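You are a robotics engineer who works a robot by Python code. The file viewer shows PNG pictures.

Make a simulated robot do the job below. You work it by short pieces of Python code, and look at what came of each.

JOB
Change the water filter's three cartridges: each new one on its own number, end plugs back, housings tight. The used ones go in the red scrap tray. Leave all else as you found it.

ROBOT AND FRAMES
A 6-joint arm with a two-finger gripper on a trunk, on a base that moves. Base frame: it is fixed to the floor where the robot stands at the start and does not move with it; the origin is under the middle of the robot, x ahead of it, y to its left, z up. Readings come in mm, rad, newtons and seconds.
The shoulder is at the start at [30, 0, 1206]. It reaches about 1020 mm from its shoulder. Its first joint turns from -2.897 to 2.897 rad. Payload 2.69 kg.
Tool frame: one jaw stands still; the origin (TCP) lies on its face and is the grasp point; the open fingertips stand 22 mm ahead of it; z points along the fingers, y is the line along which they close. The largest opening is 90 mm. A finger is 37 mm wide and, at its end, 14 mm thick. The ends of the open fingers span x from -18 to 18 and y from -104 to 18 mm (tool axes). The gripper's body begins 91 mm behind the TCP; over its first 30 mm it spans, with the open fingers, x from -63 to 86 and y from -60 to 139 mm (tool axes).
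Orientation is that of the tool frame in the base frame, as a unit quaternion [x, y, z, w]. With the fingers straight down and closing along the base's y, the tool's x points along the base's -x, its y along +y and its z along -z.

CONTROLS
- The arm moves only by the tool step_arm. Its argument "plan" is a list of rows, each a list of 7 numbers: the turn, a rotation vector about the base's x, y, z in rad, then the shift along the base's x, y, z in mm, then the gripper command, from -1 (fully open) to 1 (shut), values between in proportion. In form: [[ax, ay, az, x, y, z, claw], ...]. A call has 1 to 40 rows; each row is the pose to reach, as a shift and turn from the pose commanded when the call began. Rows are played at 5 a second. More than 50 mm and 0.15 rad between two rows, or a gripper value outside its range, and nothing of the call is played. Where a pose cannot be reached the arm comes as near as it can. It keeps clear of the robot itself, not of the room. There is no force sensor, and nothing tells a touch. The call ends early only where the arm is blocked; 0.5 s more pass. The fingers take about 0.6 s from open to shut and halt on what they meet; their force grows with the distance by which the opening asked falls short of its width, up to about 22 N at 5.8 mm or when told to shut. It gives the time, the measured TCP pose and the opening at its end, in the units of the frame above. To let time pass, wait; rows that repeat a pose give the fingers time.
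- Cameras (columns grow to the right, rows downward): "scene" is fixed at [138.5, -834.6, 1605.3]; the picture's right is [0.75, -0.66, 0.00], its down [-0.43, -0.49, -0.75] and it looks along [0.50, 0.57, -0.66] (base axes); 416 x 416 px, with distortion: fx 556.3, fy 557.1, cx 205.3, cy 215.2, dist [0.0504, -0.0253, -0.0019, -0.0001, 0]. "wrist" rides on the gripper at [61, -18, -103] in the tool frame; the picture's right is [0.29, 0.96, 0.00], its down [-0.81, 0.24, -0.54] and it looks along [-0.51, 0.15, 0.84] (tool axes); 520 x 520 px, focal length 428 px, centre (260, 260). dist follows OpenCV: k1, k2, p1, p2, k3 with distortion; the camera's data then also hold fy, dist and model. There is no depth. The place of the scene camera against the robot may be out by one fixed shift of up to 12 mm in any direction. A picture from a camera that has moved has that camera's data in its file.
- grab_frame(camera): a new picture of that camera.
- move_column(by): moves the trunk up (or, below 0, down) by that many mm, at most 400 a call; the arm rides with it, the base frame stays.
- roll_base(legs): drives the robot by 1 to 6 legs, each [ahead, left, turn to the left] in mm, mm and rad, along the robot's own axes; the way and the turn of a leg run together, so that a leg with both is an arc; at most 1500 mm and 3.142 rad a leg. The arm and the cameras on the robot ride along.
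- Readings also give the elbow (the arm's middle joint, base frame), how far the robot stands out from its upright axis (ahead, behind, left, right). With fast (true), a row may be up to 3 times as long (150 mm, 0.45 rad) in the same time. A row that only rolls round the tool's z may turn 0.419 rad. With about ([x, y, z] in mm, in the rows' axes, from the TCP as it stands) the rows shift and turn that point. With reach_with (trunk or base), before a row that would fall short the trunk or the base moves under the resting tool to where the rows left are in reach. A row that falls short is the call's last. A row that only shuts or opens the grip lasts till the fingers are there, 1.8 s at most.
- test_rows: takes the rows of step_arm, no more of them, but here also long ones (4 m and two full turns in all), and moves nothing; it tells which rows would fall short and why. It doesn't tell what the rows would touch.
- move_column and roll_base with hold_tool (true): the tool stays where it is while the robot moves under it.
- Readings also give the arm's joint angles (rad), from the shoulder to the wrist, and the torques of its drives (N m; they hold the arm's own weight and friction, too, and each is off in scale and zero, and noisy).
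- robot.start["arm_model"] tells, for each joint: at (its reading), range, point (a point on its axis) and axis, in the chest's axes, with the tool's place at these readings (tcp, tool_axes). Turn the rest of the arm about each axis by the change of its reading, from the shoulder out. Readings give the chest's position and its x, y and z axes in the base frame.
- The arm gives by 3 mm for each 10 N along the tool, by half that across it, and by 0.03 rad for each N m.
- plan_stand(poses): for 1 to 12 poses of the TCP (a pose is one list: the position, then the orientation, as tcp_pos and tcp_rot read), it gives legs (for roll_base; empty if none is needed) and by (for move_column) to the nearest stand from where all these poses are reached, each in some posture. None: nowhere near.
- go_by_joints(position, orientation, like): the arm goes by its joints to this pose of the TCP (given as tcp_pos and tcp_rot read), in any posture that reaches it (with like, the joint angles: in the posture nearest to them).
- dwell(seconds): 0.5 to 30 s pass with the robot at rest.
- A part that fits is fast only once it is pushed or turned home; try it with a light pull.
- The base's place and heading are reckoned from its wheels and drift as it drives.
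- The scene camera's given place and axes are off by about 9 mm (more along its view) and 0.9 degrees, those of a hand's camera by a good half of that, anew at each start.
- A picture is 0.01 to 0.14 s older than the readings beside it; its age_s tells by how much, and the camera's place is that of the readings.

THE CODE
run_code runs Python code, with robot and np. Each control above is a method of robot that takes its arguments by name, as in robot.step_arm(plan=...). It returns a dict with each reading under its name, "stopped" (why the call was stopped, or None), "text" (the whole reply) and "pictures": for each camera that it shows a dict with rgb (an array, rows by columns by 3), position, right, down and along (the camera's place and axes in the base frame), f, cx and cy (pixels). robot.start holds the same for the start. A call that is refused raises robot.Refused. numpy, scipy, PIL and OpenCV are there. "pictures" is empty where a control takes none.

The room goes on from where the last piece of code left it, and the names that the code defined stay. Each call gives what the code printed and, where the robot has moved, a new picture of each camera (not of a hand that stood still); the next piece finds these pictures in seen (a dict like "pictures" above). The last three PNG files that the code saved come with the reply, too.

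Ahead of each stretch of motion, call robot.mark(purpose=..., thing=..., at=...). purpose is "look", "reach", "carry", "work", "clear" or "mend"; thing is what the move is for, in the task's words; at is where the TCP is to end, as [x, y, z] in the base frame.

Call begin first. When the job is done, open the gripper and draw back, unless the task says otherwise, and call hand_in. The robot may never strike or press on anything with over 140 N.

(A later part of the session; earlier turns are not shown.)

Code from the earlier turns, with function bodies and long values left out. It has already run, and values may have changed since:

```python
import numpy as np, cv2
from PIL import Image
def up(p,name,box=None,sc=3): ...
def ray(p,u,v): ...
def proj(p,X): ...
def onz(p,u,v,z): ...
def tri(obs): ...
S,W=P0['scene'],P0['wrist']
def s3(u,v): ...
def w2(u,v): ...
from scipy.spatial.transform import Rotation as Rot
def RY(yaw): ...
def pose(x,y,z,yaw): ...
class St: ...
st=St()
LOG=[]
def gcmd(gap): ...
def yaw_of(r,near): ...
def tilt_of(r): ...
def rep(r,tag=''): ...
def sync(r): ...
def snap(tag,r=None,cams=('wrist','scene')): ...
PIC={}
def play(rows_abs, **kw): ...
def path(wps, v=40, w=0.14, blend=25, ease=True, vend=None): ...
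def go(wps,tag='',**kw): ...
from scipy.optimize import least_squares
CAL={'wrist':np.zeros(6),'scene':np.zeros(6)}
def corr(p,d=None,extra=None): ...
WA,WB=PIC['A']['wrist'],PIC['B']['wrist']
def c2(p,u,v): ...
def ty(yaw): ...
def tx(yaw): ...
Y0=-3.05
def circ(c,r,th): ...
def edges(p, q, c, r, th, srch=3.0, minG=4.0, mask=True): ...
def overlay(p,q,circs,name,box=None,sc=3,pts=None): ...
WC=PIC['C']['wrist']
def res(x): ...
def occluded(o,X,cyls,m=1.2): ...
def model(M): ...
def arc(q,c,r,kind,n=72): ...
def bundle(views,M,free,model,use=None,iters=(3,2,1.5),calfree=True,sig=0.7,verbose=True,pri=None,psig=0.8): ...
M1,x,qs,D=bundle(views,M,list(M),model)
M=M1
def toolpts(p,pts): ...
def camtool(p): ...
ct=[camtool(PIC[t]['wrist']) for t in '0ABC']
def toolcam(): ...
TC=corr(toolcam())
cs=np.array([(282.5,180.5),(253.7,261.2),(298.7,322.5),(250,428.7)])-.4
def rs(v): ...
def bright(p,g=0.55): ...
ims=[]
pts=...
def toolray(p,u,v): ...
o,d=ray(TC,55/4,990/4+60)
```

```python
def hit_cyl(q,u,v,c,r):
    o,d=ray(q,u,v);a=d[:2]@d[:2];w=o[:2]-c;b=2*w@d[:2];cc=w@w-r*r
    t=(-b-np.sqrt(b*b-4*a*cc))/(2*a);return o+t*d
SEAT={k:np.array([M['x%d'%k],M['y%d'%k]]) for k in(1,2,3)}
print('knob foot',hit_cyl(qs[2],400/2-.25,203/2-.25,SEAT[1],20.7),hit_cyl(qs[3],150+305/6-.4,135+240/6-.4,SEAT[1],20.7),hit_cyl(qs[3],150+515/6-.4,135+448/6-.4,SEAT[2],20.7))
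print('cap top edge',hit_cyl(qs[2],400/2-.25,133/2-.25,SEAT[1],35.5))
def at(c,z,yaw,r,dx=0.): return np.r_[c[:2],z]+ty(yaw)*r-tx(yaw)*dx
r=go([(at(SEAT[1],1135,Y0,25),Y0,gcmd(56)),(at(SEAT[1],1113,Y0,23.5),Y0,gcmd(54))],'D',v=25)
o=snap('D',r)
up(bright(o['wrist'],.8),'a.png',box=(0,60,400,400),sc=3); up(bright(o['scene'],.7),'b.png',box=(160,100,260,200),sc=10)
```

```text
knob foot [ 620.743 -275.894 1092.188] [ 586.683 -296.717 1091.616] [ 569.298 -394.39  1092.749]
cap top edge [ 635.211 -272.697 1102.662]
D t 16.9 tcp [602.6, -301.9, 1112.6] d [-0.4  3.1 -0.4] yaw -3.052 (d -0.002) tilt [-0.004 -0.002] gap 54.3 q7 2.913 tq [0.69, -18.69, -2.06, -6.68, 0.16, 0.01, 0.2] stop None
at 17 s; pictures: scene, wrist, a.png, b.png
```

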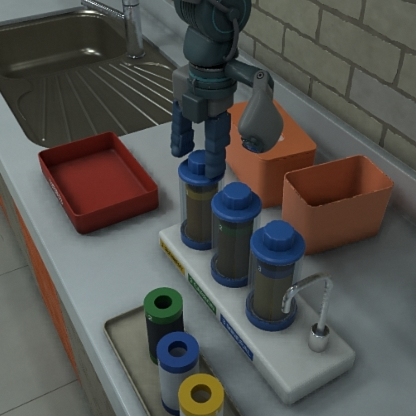

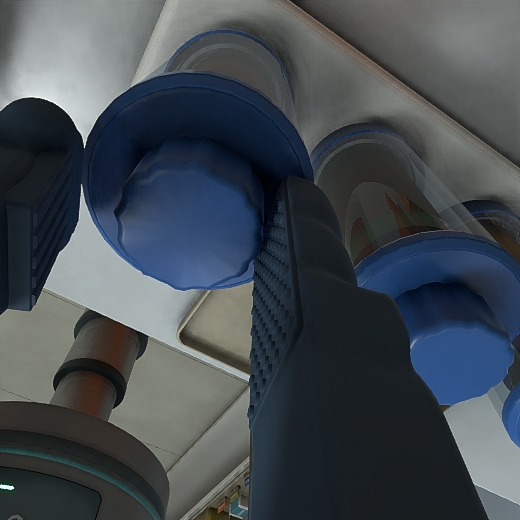

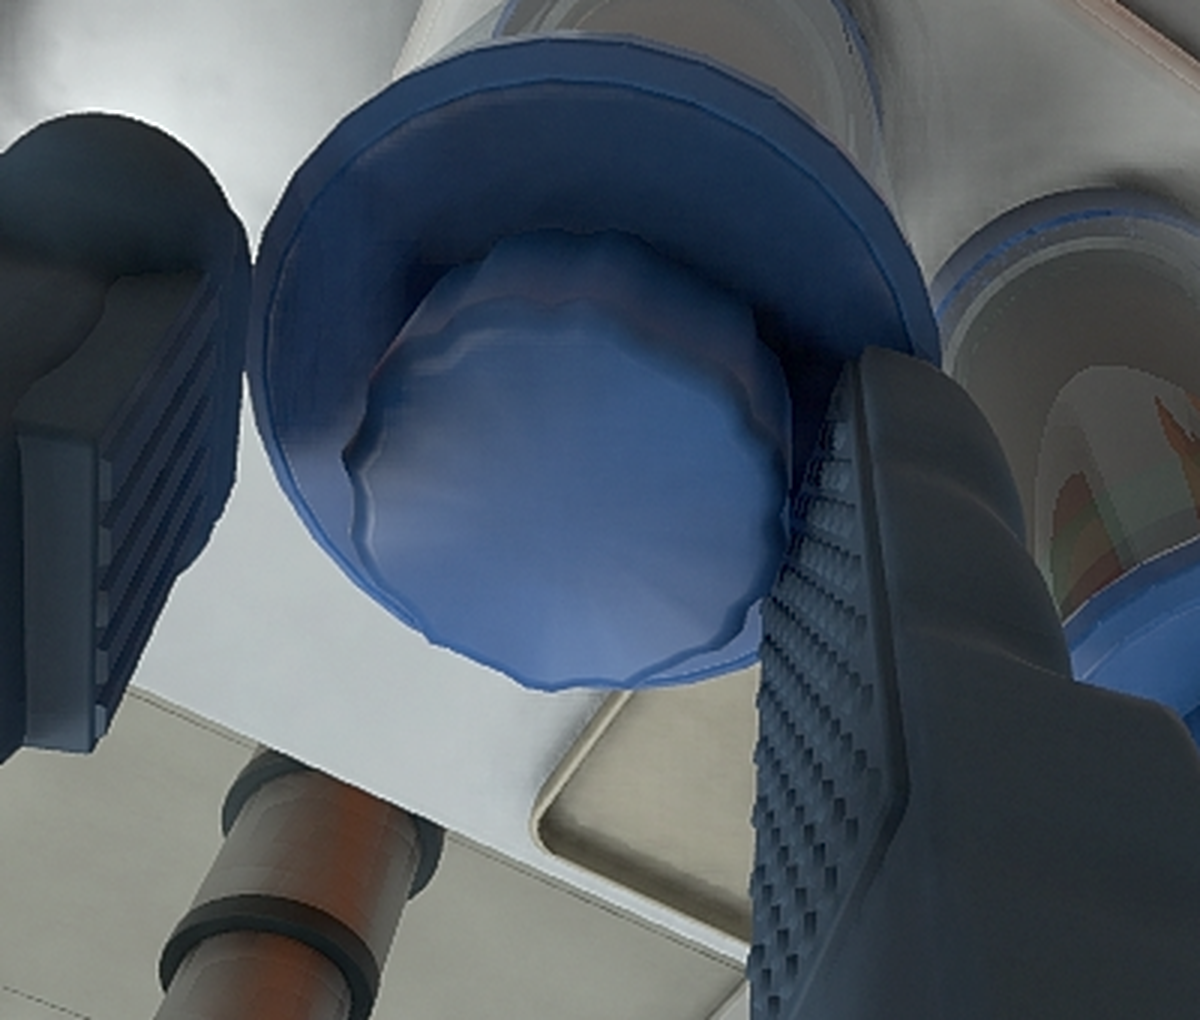

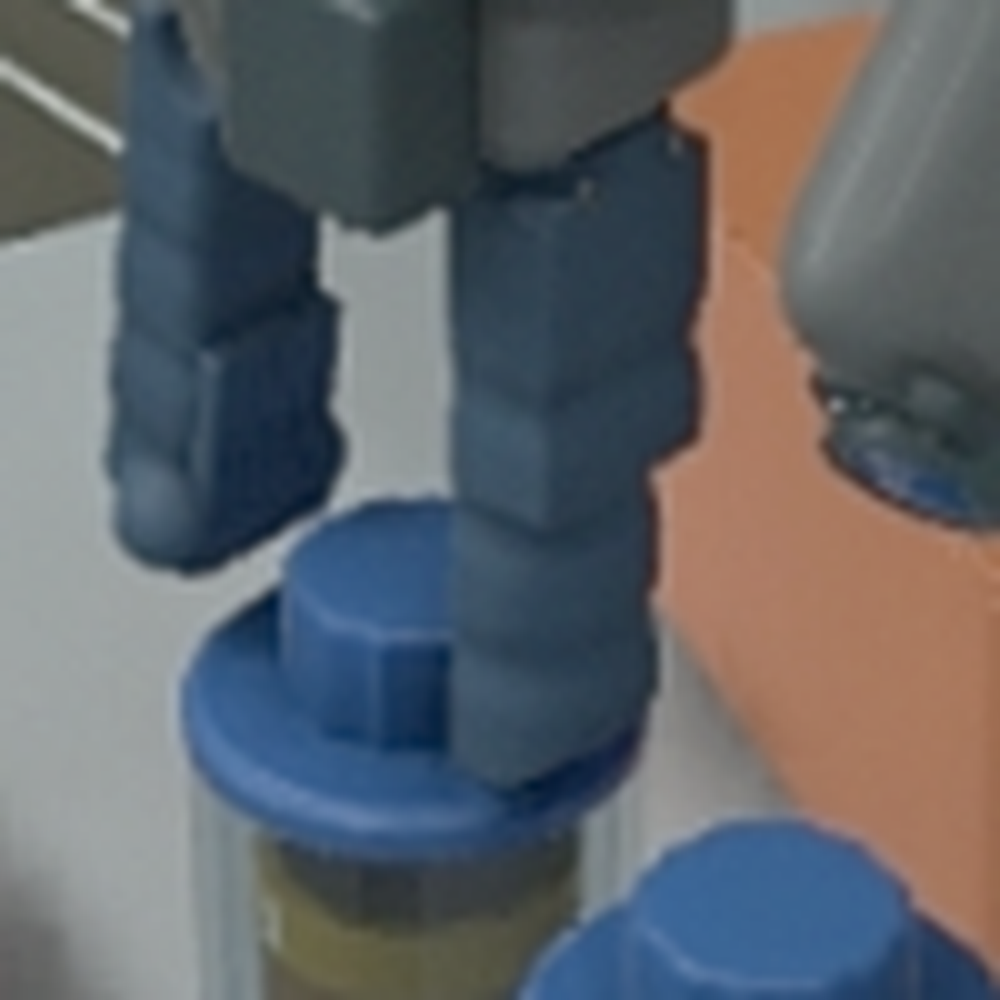

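```python
WD=PIC['D']['wrist']
print(camtool(WD)[0])
M2,x,qs,D=bundle([WA,WB,WC,WD,S],M,list(M),model,psig=1.3)
def intool(q,X,cal=None):
    # world point -> tool frame through the fitted camera q
    T=corr(toolcam(),cal)
    Mq=np.stack([q['right'],q['down'],q['along']],1);Mt=np.stack([T['right'],T['down'],T['along']],1)
    return T['position']+Mt@(Mq.T@(np.array(X)-q['position']))
print('knob top in tool',intool(qs[3],[M2['x1'],M2['y1'],M2['zk']],x[:6]))
C,_=model(M2)
overlay(bright(WD,.8),qs[3],[(c,r) for c,r,_ in C.values()],'a.png',box=(0,0,520,400),sc=2.5)
print(st.last['text'])
```

```text
[  60.761  -17.986 -103.182]
wrist [ 0.003 -0.004 -0.002 -0.225 -0.005  0.968] [0.001 0.003 0.004 1.352 2.33  2.858]
scene [ 0.002 -0.008  0.003 -3.061 -5.714 -1.655] [0.003 0.004 0.004 3.172 3.326 4.855]
{'zc': (np.float64(1019.5), np.float64(4.1)), 'rc': (np.float64(27.0), np.float64(0.2)), 'rh': (np.float64(12.3), np.float64(0.1)), 'zk': (np.float64(1110.6), np.float64(3.7)), 'rk': (np.float64(19.7), np.float64(0.2)), 'rcap': (np.float64(37.2), np.float64(0.3)), 'zr': (np.float64(943.5), np.float64(4.4)), 'rr': (np.float64(38.5), np.float64(0.4)), 'yx': (np.float64(367.7), np.float64(1.5)), 'yy': (np.float64(-550.7), np.float64(1.4)), 'bx': (np.float64(386.2), np.float64(1.3)), 'by': (np.float64(-483.5), np.float64(1.1)), 'gx': (np.float64(419.4), np.float64(1.1)), 'gy': (np.float64(-410.1), np.float64(1.0)), 'x1': (np.float64(601.1), np.float64(1.3)), 'y1': (np.float64(-281.1), np.float64(1.5)), 'x2': (np.float64(584.5), np.float64(1.0)), 'y2': (np.float64(-379.9), np.float64(1.0)), 'x3': (np.float64(567.8), np.float64(1.0)), 'y3': (np.float64(-478.5), np.float64(1.0)), 'zcl': (np.float64(1081.3), np.float64(3.8)), 'zch': (np.float64(1086.9), np.float64(3.8))}
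A wrist [0.2 0.2 1.3]  yo:72/0.12 yh:72/0.05 bo:56/0.08 bh:72/0.07 go:56/0.12 gh:72/0.09 r1:21/0.04 k2:24/0.27 cl2:29/0.21 ch2:10/0.37 r2:30/0.06 r3:10/0.22
B wrist [-0.5 -0.3 -0.9]  yo:70/0.12 yh:72/0.08 bo:70/0.08 bh:72/0.06 go:69/0.11 gh:72/0.05 k1:23/0.47 cl1:11/0.56 ch1:29/0.09 r1:11/0.17 k2:22/0.38 cl2:20/0.36 ch2:29/0.17 r2:26/0.24 cl3:9/0.24
C wrist [-0.   0.2 -0.8]  k1:26/0.82 cl1:18/0.38 ch1:47/0.13 r1:9/0.63 k2:17/0.73 cl2:13/0.53 ch2:14/0.11 r2:21/0.06 k3:7/0.44 cl3:21/0.17 ch3:11/0.20 r3:14/0.10
D wrist [ 0.3 -0.2  0.3]  k1:21/0.90 cl1:12/0.42 ch1:24/0.24 r1:13/0.63 k2:22/0.60 cl2:16/0.53 r2:15/0.16 cl3:8/0.31 r3:12/0.12
0 scene [0. 0. 0.]  yo:56/0.09 yh:72/0.04 bo:70/0.07 bh:72/0.06 go:67/0.11 gh:72/0.11 k1:35/0.12 cl1:28/0.13 ch1:20/0.20 r1:23/0.09 k2:35/0.19 cl2:29/0.11 ch2:20/0.23 r2:26/0.06 k3:33/0.23 cl3:27/0.29 ch3:21/0.21 r3:32/0.09
knob top in tool [ -0.601 -21.791   1.971]
time: 16.9
tcp_pos: [602.6, -301.9, 1112.6]
tcp_rot: [0.999, 0.045, -0.002, 0.001]
finger_gap: 54.3
joint angles: [0.141, 0.682, 0.0, 1.684, -0.005, 0.775, 2.913]
joint torques: [0.69, -18.69, -2.06, -6.68, 0.16, 0.01, 0.2]
elbow: [314.5, -259.1, 1592.2]
joints allow a turn about the tool's z of: [0.0, -5.934]
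trunk travel left (down, up): [-373.0, 167.0]
robot x, y, heading: [-2.3, -217.8, 0.001]
stands out: [690.0, 270.0, 270.0, 270.0]
chest position: [2.5, -218.6, 1303.5]
chest axes: [[1.0, -0.0025, -0.0035], [0.0025, 1.0, 0.0004], [0.0035, -0.0005, 1.0]]
at 17 s; pictures: a.png
```

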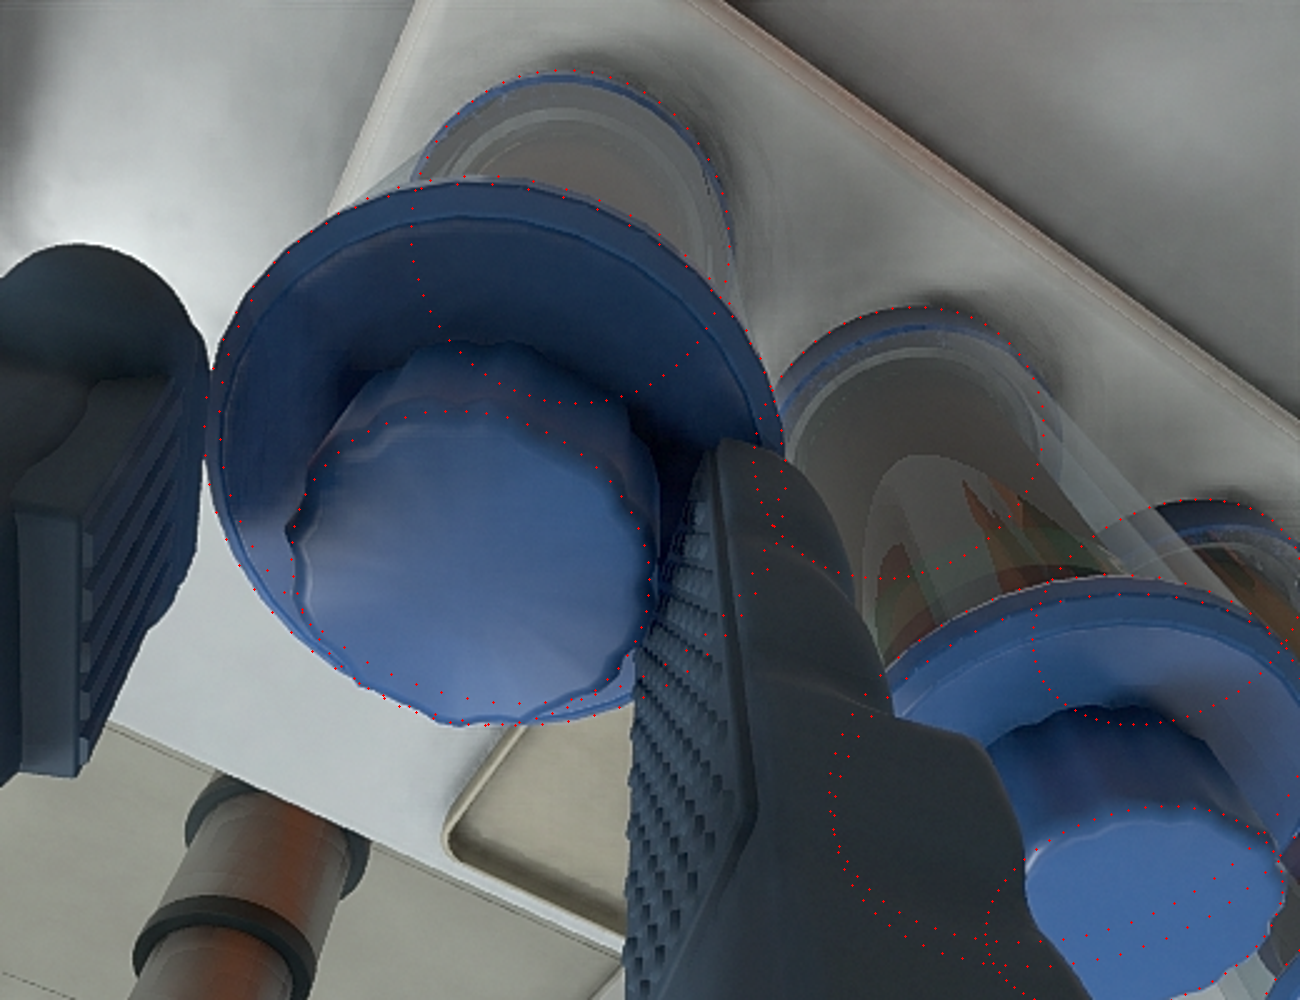

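```python
M=M2;CAL['wrist'],CAL['scene']=x[:6].copy(),x[6:12].copy();TC=corr(toolcam())
SEAT={k:np.array([M['x%d'%k],M['y%d'%k]]) for k in(1,2,3)}
RK=20.3
p1=at(SEAT[1]+[0,-0.8],1112,Y0,RK)
r=play([(p1,Y0,gcmd(44)),(p1,Y0,1),(p1,Y0,1)]);rep(r,'grip')
o=snap('E',r)
def turn_rows(c,y0,y1,z0,z1,rk=RK,w=0.14,g=1,dx=0.):
    T=abs(y1-y0)/w;n=1
    while True:
        k=np.arange(n);wt=np.minimum(1,np.minimum((k+1)/2.5,(n-k)/2.5))
        if wt.sum()>=T: break
        n+=1
    u=np.cumsum(wt)/wt.sum()
    return [(at(c,z0+(z1-z0)*a,y0+(y1-y0)*a,rk,dx),y0+(y1-y0)*a,g) for a in u]
up(bright(o['wrist'],.8),'a.png',box=(0,60,400,400),sc=2.5)
if 35<r['finger_gap']<44:
    robot.mark(purpose='work',thing='housing 1: unscrew',at=list(at(SEAT[1],1113,Y0+1.5,RK)))
    r=play(turn_rows(SEAT[1]+[0,-0.4],Y0,Y0+1.5,1112,1112.6));rep(r,'turn')
    o=snap('F',r)
    up(bright(o['wrist'],.8),'b.png',box=(0,60,400,400),sc=2.5); up(bright(o['scene'],.7),'c.png',box=(150,110,270,270),sc=7)
```

```text
grip t 17.8 tcp [602.7, -301.4, 1113.7] d [-0.2  0.7  1.7] yaw -3.054 (d -0.004) tilt [0. 0.] gap 40.5 q7 2.915 tq [0.19, -18.73, -1.69, -6.94, 0.36, 0.31, 0.11] stop None
turn t 21.0 tcp [621.0, -279.6, 1113.9] d [-0.3  1.5  1.3] yaw -1.545 (d 0.005) tilt [ 0.001 -0.001] gap 40.5 q7 1.447 tq [0.26, -19.11, -1.81, -6.29, 0.62, -0.06, 0.13] stop None
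at 21 s; pictures: scene, wrist, a.png, b.png, c.png
```

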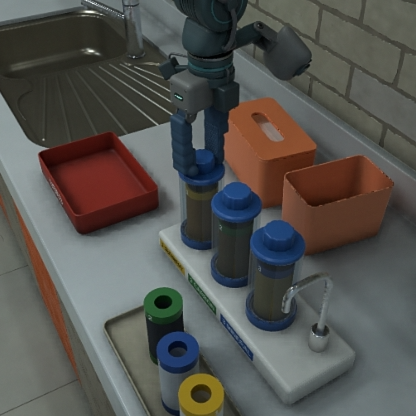

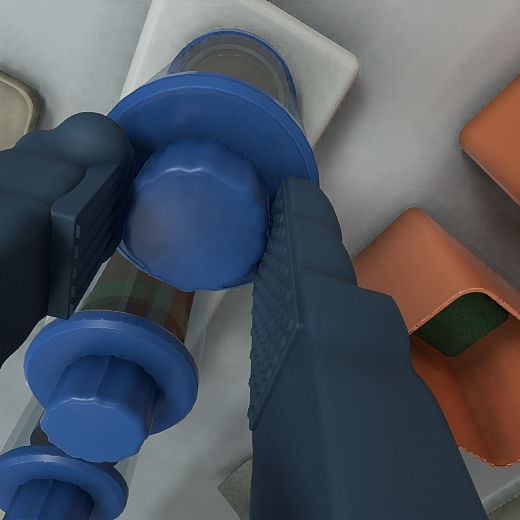

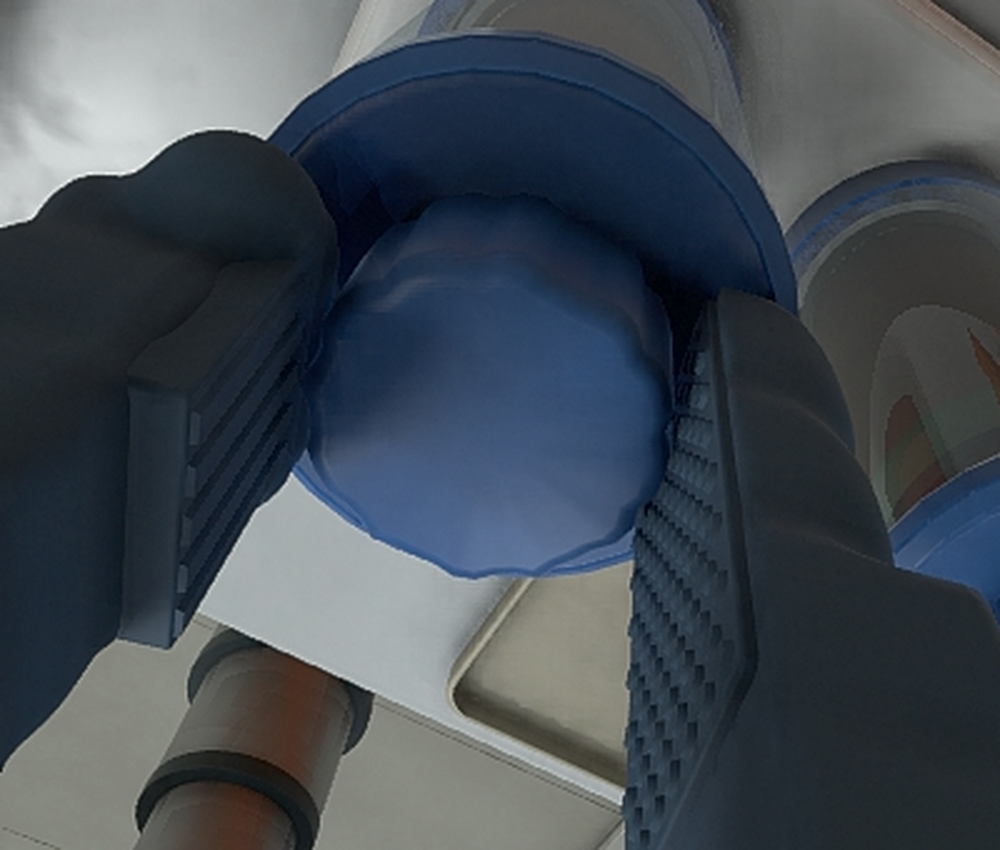

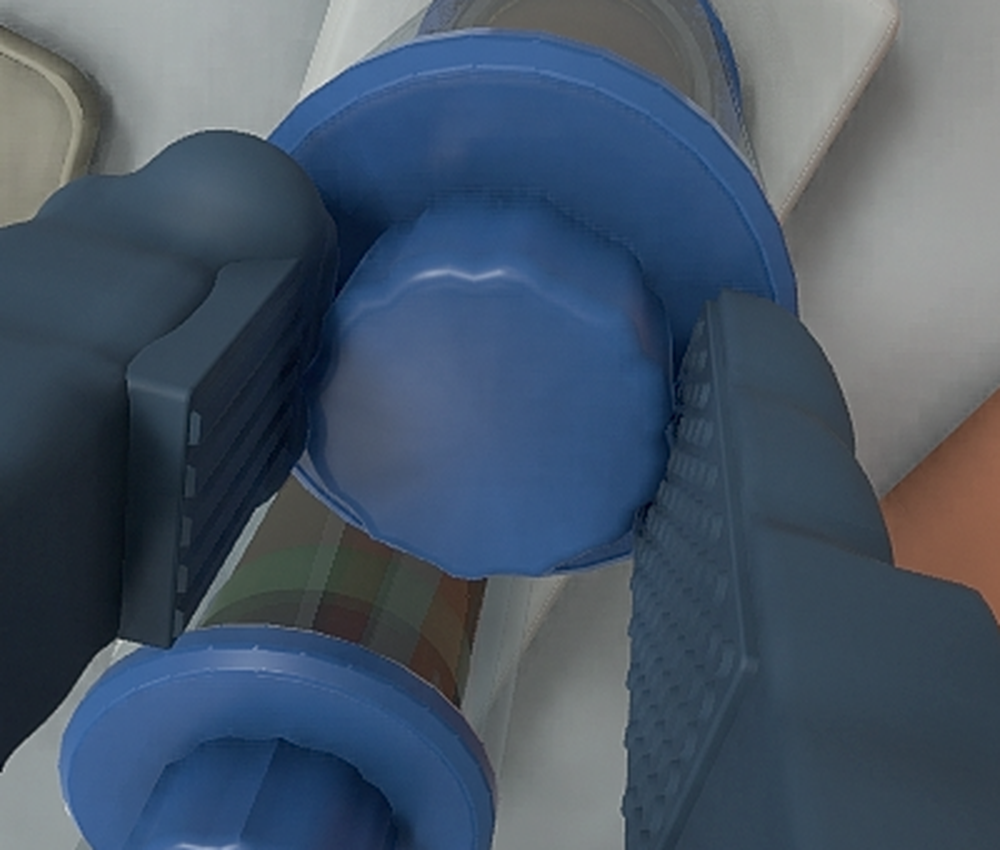

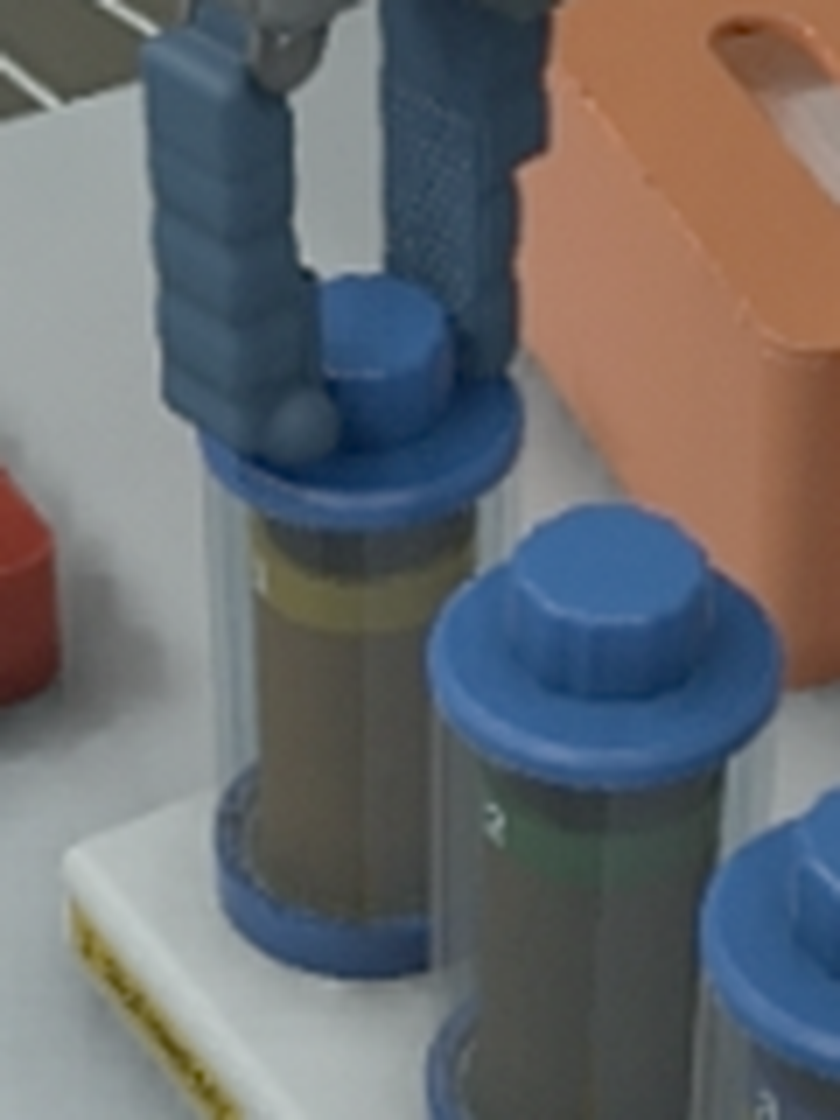

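```python
def fitz(p,c,r,kind='near',srch=2.5,cy=None,thr=None,free='z'):
    q=corr(p);c=np.array(c,float);idx=['xyz'.index(a) for a in free]
    for sr in (srch,1.5):
        th=arc(q,c,r,kind,144)
        if thr is not None:
            d=q['position'][:2]-c[:2];a=(th-np.arctan2(d[1],d[0])+np.pi)%(2*np.pi)-np.pi;th=th[(a>thr[0])&(a<thr[1])]
        if cy: th=th[~occluded(q['position'],circ(c,r,th),cy)]
        e=edges(p,q,c,r,th,srch=sr,minG=2.5)
        def rs(v):
            cc=c.copy();cc[idx]=v;return ((proj(q,circ(cc,r,e[:,0]))-e[:,1:3])*e[:,3:5]).sum(1)
        o=least_squares(rs,c[idx],loss='cauchy',f_scale=0.2);c[idx]=o.x
    return c,len(e),np.median(abs(o.fun))
def hstate(k,p,dz=0):
    a=fitz(p,[*SEAT[k],M['zcl']+dz],M['rcap'],thr=(-0.9,0.5));b=fitz(p,[*SEAT[k],M['zr']],M['rr'],thr=(-1.2,0.1))
    return 'cap %.2f (%d %.2f) ring %.2f (%d %.2f)'%(a[0][2]-M['zcl'],a[1],a[2],b[0][2]-M['zr'],b[1],b[2])
for t in '0ABCDEF': print(t,hstate(1,PIC[t]['scene']),'|',hstate(2,PIC[t]['scene']))
```

```text
0 cap 0.57 (22 0.08) ring 0.20 (30 0.05) | cap 0.16 (30 0.12) ring 0.21 (30 0.03)
A cap 0.48 (19 0.06) ring 0.18 (30 0.04) | cap -0.01 (28 0.13) ring 0.20 (30 0.03)
B cap 0.45 (22 0.07) ring 0.17 (30 0.05) | cap 0.05 (31 0.12) ring 0.21 (30 0.03)
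C cap 0.49 (22 0.06) ring 0.18 (30 0.05) | cap 0.16 (28 0.12) ring 0.21 (30 0.04)
D cap 0.47 (30 0.07) ring 0.18 (30 0.04) | cap 0.07 (28 0.11) ring 0.21 (30 0.03)
E cap 0.48 (28 0.08) ring 0.17 (30 0.04) | cap 0.12 (29 0.12) ring 0.21 (30 0.03)
F cap 1.08 (32 0.13) ring 0.91 (30 0.03) | cap 0.10 (32 0.09) ring 0.20 (30 0.03)
at 21 s; pictures: none, as the robot has not moved
```

```python
PITCH=3/(2*np.pi)
y=st.yaw
rows=turn_rows(SEAT[1]+[0,-0.4],y,y+2.0,1113.8,1112.6+2.0*PITCH+3.0)
robot.mark(purpose='work',thing='housing 1: unscrew',at=list(rows[-1][0]))
r=play(rows);rep(r,'turn')
o=snap('G',r)
print(hstate(1,o['scene'],1.7))
up(bright(o['wrist'],.8),'b.png',box=(0,0,400,400),sc=2.5); up(bright(o['scene'],.7),'c.png',box=(150,110,270,270),sc=7)
```

```text
turn t 24.5 tcp [591.3, -263.0, 1114.8] d [-0.9  0.2 -1.8] yaw 0.450 (d -0.000) tilt [-0.005  0.003] gap 40.5 q7 -0.527 tq [-0.71, -21.49, -1.45, -9.31, 0.45, -0.81, 0.18] stop None
cap 2.15 (30 0.06) ring 1.70 (30 0.09)
at 24 s; pictures: scene, wrist, b.png, c.png
```

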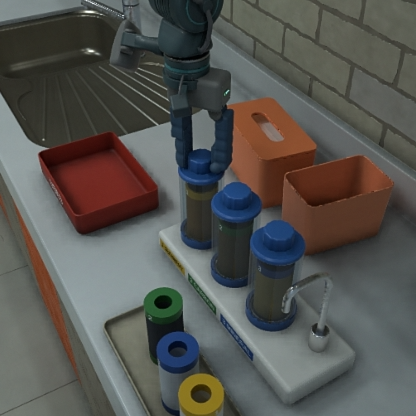

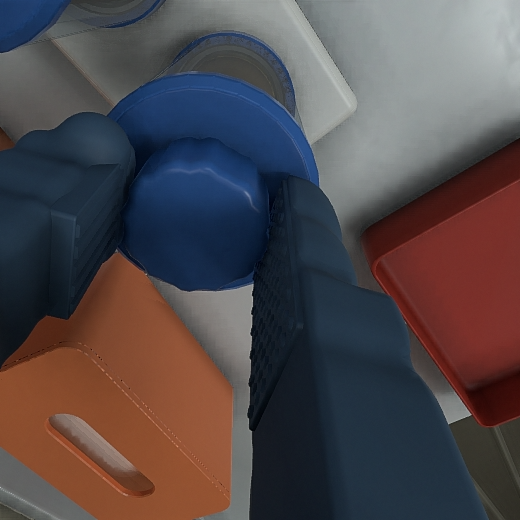

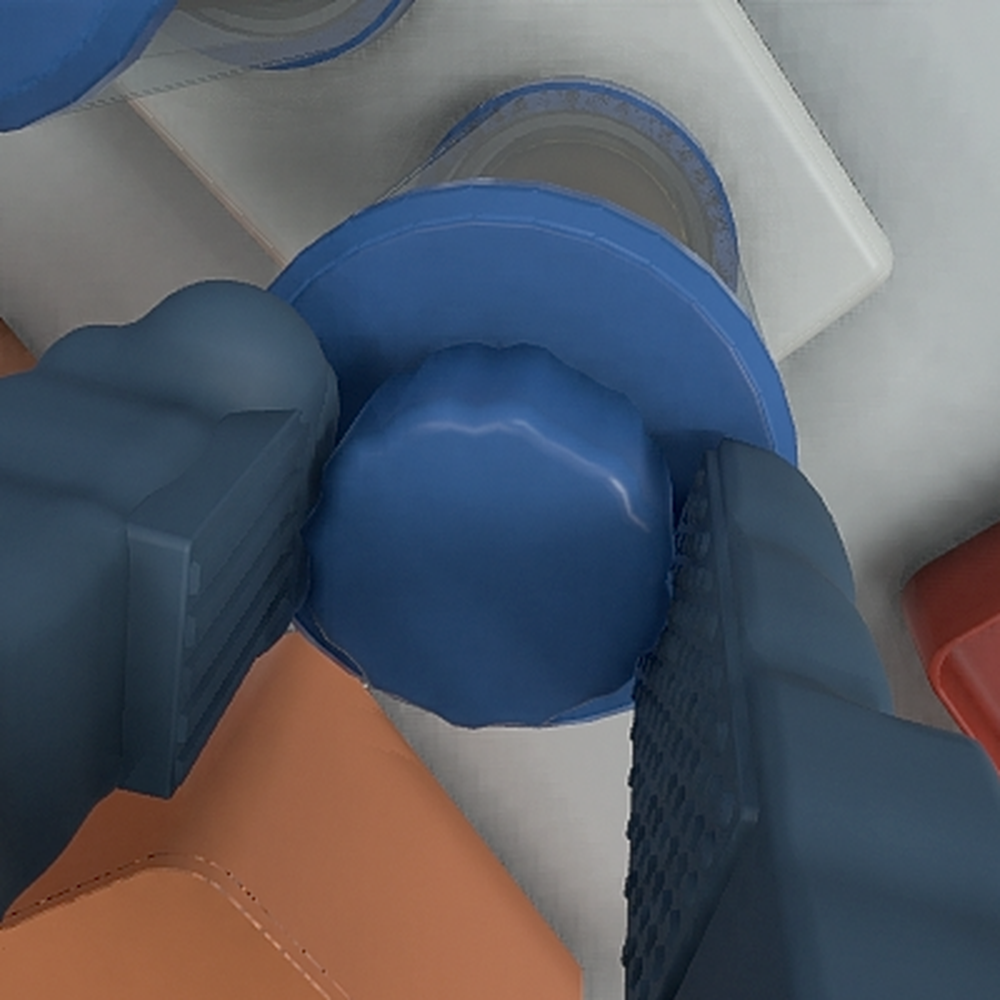

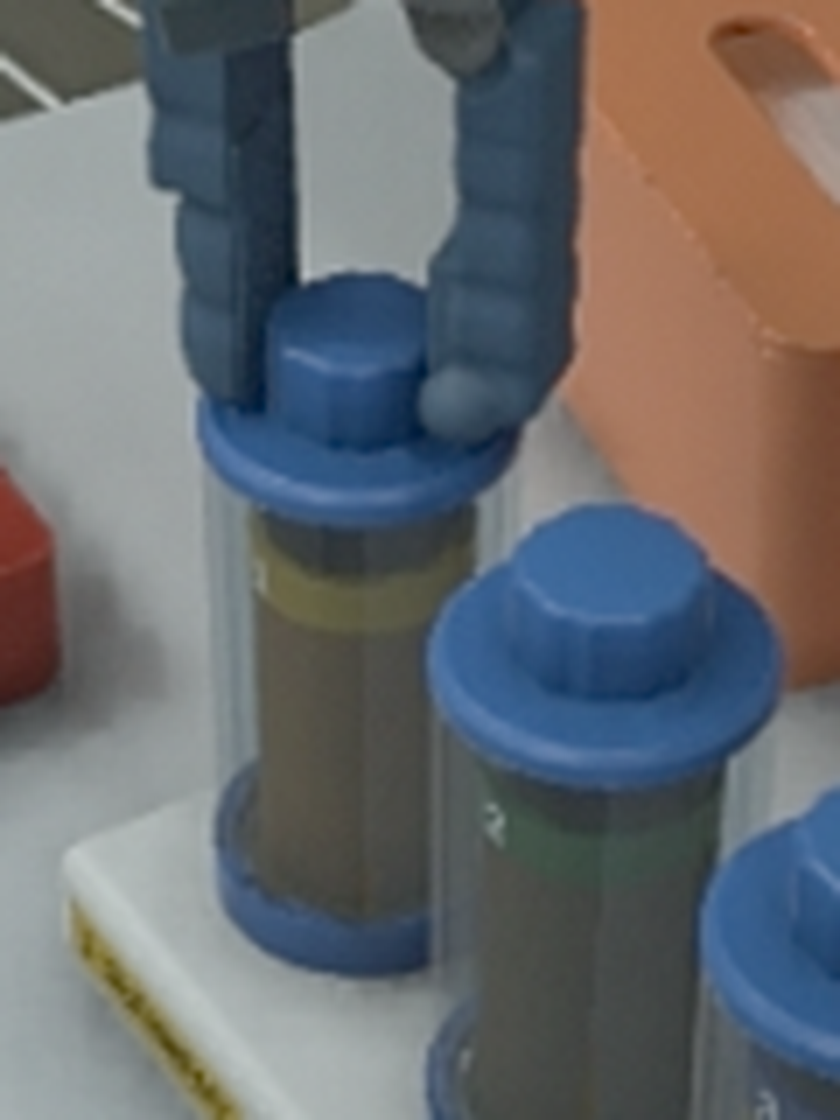

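```python
y=st.yaw;z=st.pos[2]
rows=turn_rows(SEAT[1]+[0,-0.4],y,2.78,z,z+(2.78-y)*PITCH)
robot.mark(purpose='work',thing='housing 1: unscrew',at=list(rows[-1][0]))
r=play(rows);rep(r,'turn')
o=snap('H',r)
print(hstate(1,o['scene'],3))
up(bright(o['wrist'],.8),'b.png',box=(0,0,400,400),sc=2.5); up(bright(o['scene'],.7),'c.png',box=(150,110,270,270),sc=7)
```

```text
turn t 28.6 tcp [594.0, -299.6, 1115.8] d [ 0.1  0.9 -1.9] yaw 2.782 (d 0.002) tilt [-0.005 -0.005] gap 40.5 q7 -2.915 tq [-0.77, -21.84, -1.41, -9.43, 0.69, -0.21, 0.07] stop None
cap 3.04 (32 0.08) ring 2.80 (28 0.05)
at 29 s; pictures: scene, wrist, b.png, c.png
```

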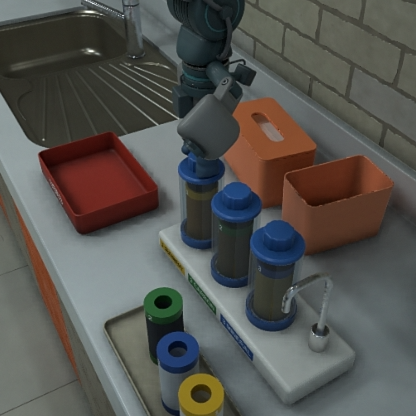

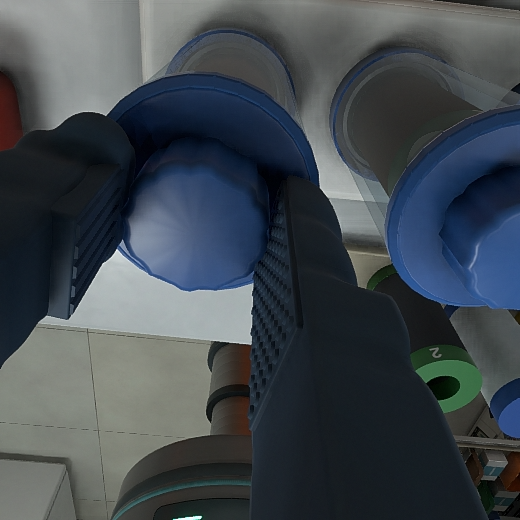

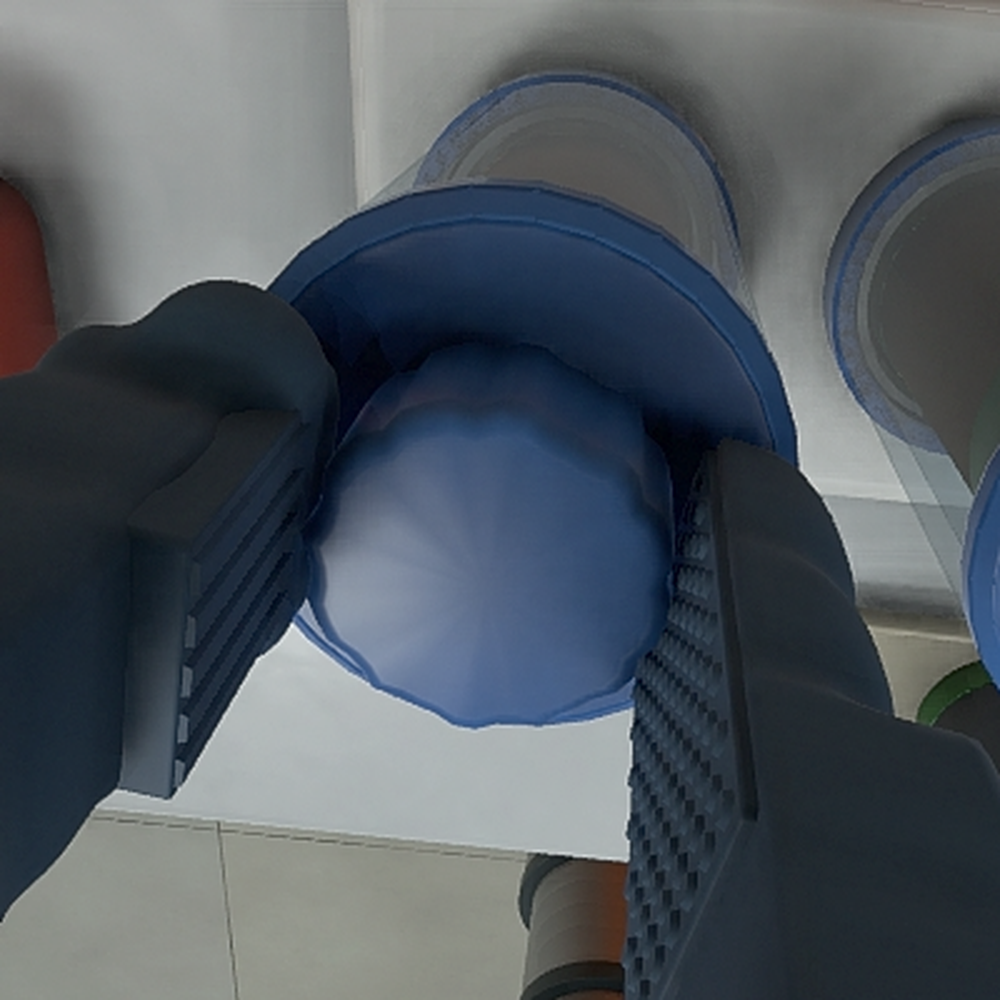

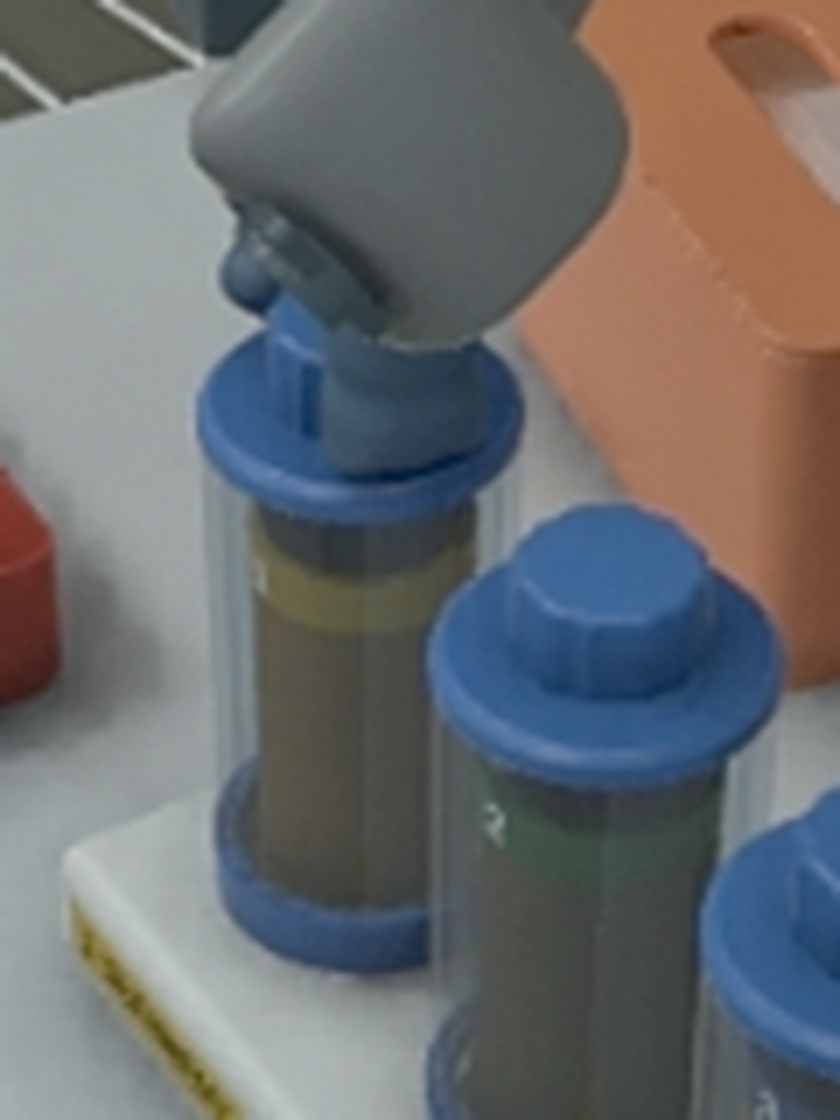

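```python
def path(wps,v=40,w=0.14,blend=25,ease=True):
    # wps: list of (pos,yaw,grip); corners rounded, speed eased at both ends; the grip of a leg is ordered at its start
    P=[np.r_[st.pos,st.yaw,0]]+[np.r_[np.array(p,float),y,i+1] for i,(p,y,g) in enumerate(wps)]
    def L(a,b): return max(np.linalg.norm(a[:3]-b[:3])/v,abs(a[3]-b[3])/w,1e-6)
    pts=[P[0]]
    for i in range(1,len(P)-1):
        a,b,c=P[i-1:i+2]
        la=np.linalg.norm(b[:3]-a[:3]);lc=np.linalg.norm(c[:3]-b[:3])
        bl=blend[i-1] if np.ndim(blend) else blend
        fa=min(0.45,bl/max(la,1e-6));fc=min(0.45,bl/max(lc,1e-6))
        p0=b+(a-b)*fa;p2=b+(c-b)*fc
        for t in np.linspace(0,1,9): pts.append((1-t)**2*p0+2*t*(1-t)*b+t*t*p2)
    pts.append(P[-1]);pts=np.array(pts)
    sL=np.r_[0,np.cumsum([L(pts[i],pts[i+1]) for i in range(len(pts)-1)])]
    T=sL[-1];n=1
    while True:
        k=np.arange(n)
        wt=np.minimum(1,np.minimum((k+1)/2.5,(n-k)/3.0)) if ease else np.ones(n)
        if wt.sum()>=T: break
        n+=1
    u=np.cumsum(wt)/wt.sum()*T
    Q=np.stack([np.interp(u,sL,pts[:,j]) for j in range(5)],1)
    return [(q[:3],q[3],wps[int(np.clip(np.ceil(q[4]-1e-6)-1,0,len(wps)-1))][2]) for q in Q]
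def regrip(c,y1,zgrip,zfree=None,dx=0.):
    # let go of the knob, swing round it to yaw y1, close again
    y0=st.yaw;zfree=zgrip+3.5 if zfree is None else zfree;go_=gcmd(55)
    play([(at(c,st.pos[2],y0,RK,dx),y0,go_),(at(c,zfree,y0,26),y0,go_)])
    r=play(turn_rows(c,y0,y1,zfree,zfree,rk=26,w=0.28,g=go_)+[(at(c,zfree,y1,26),y1,go_)],fast=True)
    p=at(c,zgrip,y1,RK,dx)
    r=play([(p,y1,go_),(p,y1,1),(p,y1,1)]);rep(r,'regrip');return r
C1=SEAT[1]+[0,-0.4]
robot.mark(purpose='work',thing='housing 1: take a new grip to unscrew further',at=list(at(C1,1115,-2.98,RK)))
r=regrip(C1,-2.98,1115.3)
o=snap('I',r)
print(hstate(1,o['scene'],3))
up(bright(o['wrist'],.8),'a.png',box=(0,0,400,400),sc=2.5)
if 38<r['finger_gap']<43:
    y=st.yaw;z=1117.7
    rows=turn_rows(C1,y,y+1.2,z-1,z+1.2*PITCH+.5)
    robot.mark(purpose='work',thing='housing 1: unscrew',at=list(rows[-1][0]))
    r=play(rows);rep(r,'turn')
    o=snap('J',r)
    print(hstate(1,o['scene'],4))
    up(bright(o['wrist'],.8),'b.png',box=(0,0,400,400),sc=2.5); up(bright(o['scene'],.7),'c.png',box=(150,110,270,270),sc=7)
```

```text
regrip t 36.7 tcp [602.9, -300.7, 1115.2] d [-1.4  0.8 -0.1] yaw -2.981 (d -0.001) tilt [-0.002 -0.002] gap 40.5 q7 2.841 tq [0.84, -18.48, -1.47, -8.02, 0.3, -0.22, 0.03] stop None
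cap 3.20 (30 0.07) ring 2.77 (28 0.06)
turn t 39.3 tcp [621.9, -284.7, 1115.9] d [ 1.   1.  -2.9] yaw -1.778 (d 0.002) tilt [ 0.003 -0.003] gap 40.5 q7 1.672 tq [0.36, -24.38, -1.57, -10.87, 0.31, -0.36, 0.08] stop None
cap 3.70 (32 0.07) ring 3.26 (30 0.07)
at 39 s; pictures: scene, wrist, a.png, b.png, c.png
```

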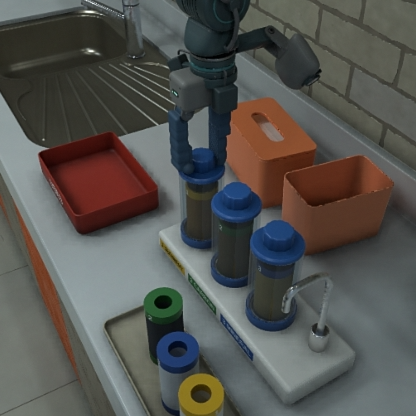

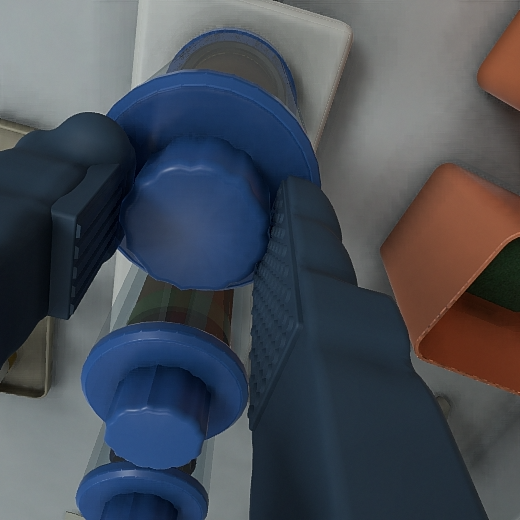

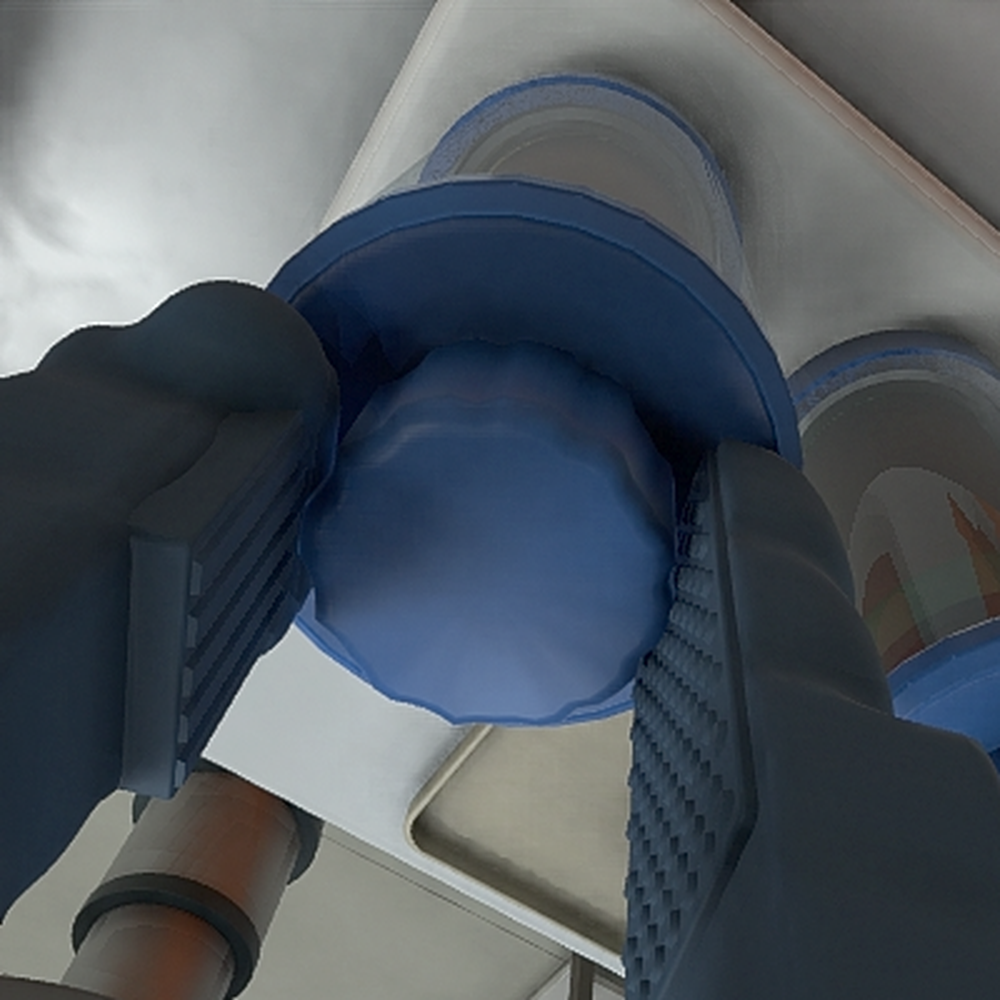

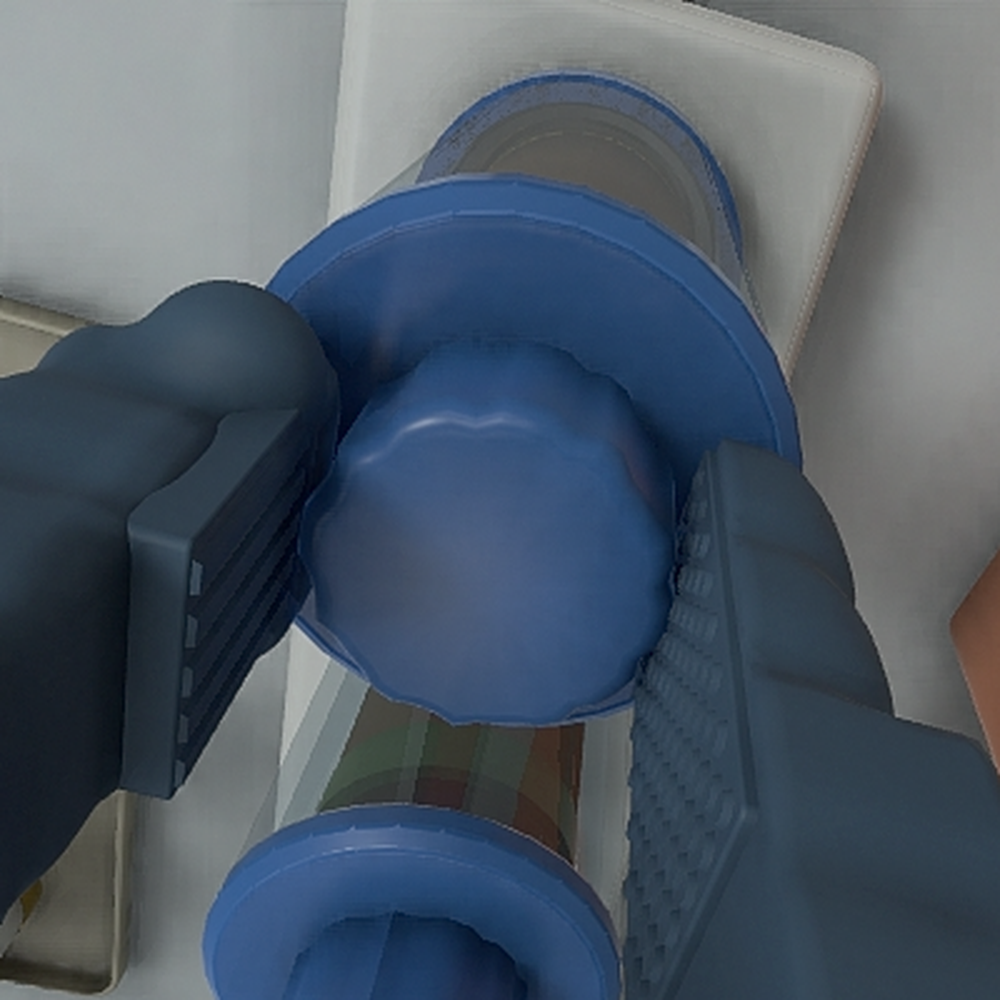

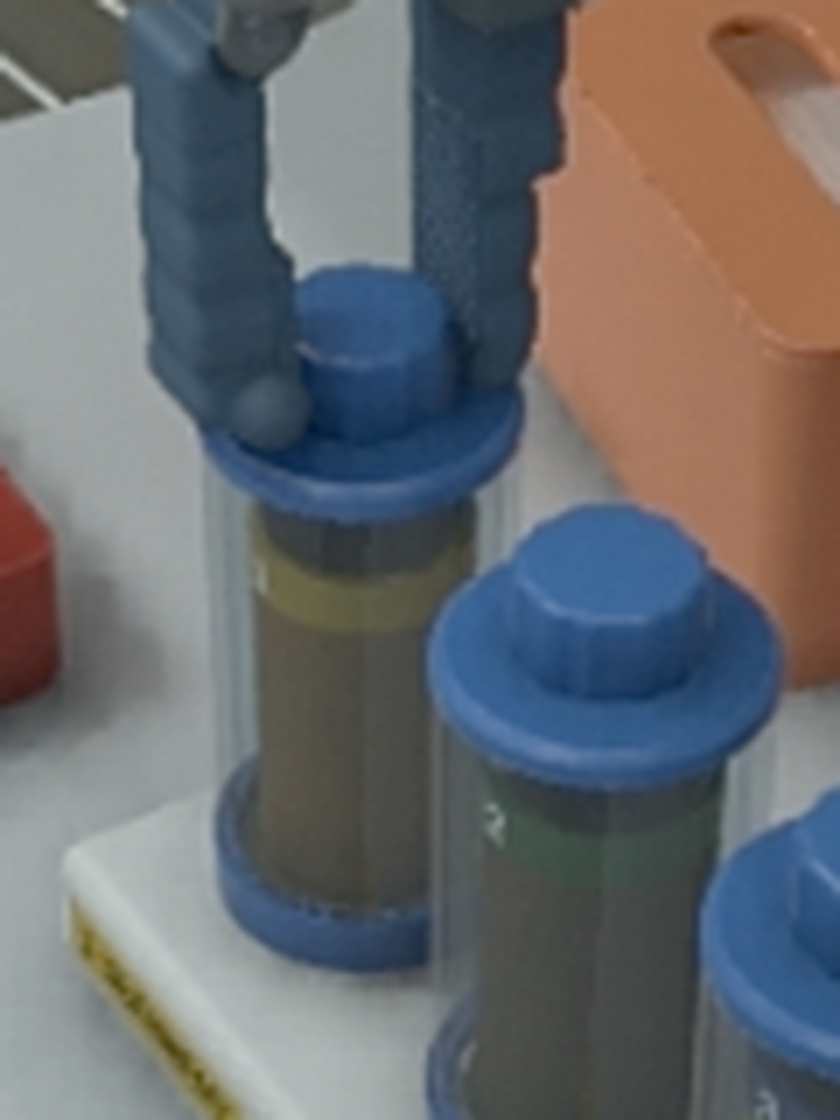

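```python
PITCH=0.45
y=st.yaw;z=st.pos[2]-0.7
rows=turn_rows(C1,y,y+2.6,z,z+2.6*PITCH)
robot.mark(purpose='work',thing='housing 1: unscrew',at=list(rows[-1][0]))
r=play(rows);rep(r,'turn')
o=snap('K',r)
print(hstate(1,o['scene'],5))
up(bright(o['wrist'],.8),'b.png',box=(0,0,400,400),sc=2.5); up(bright(o['scene'],.7),'c.png',box=(150,110,270,270),sc=7)
```

```text
turn t 43.8 tcp [584.8, -267.4, 1117.9] d [-1.4  0.2 -1.3] yaw 0.823 (d 0.003) tilt [-0.005  0.006] gap 39.9 q7 -0.922 tq [0.37, -21.16, -1.78, -9.26, 0.09, -0.47, 0.11] stop None
cap 5.16 (32 0.15) ring 4.37 (24 0.12)
at 44 s; pictures: scene, wrist, b.png, c.png
```

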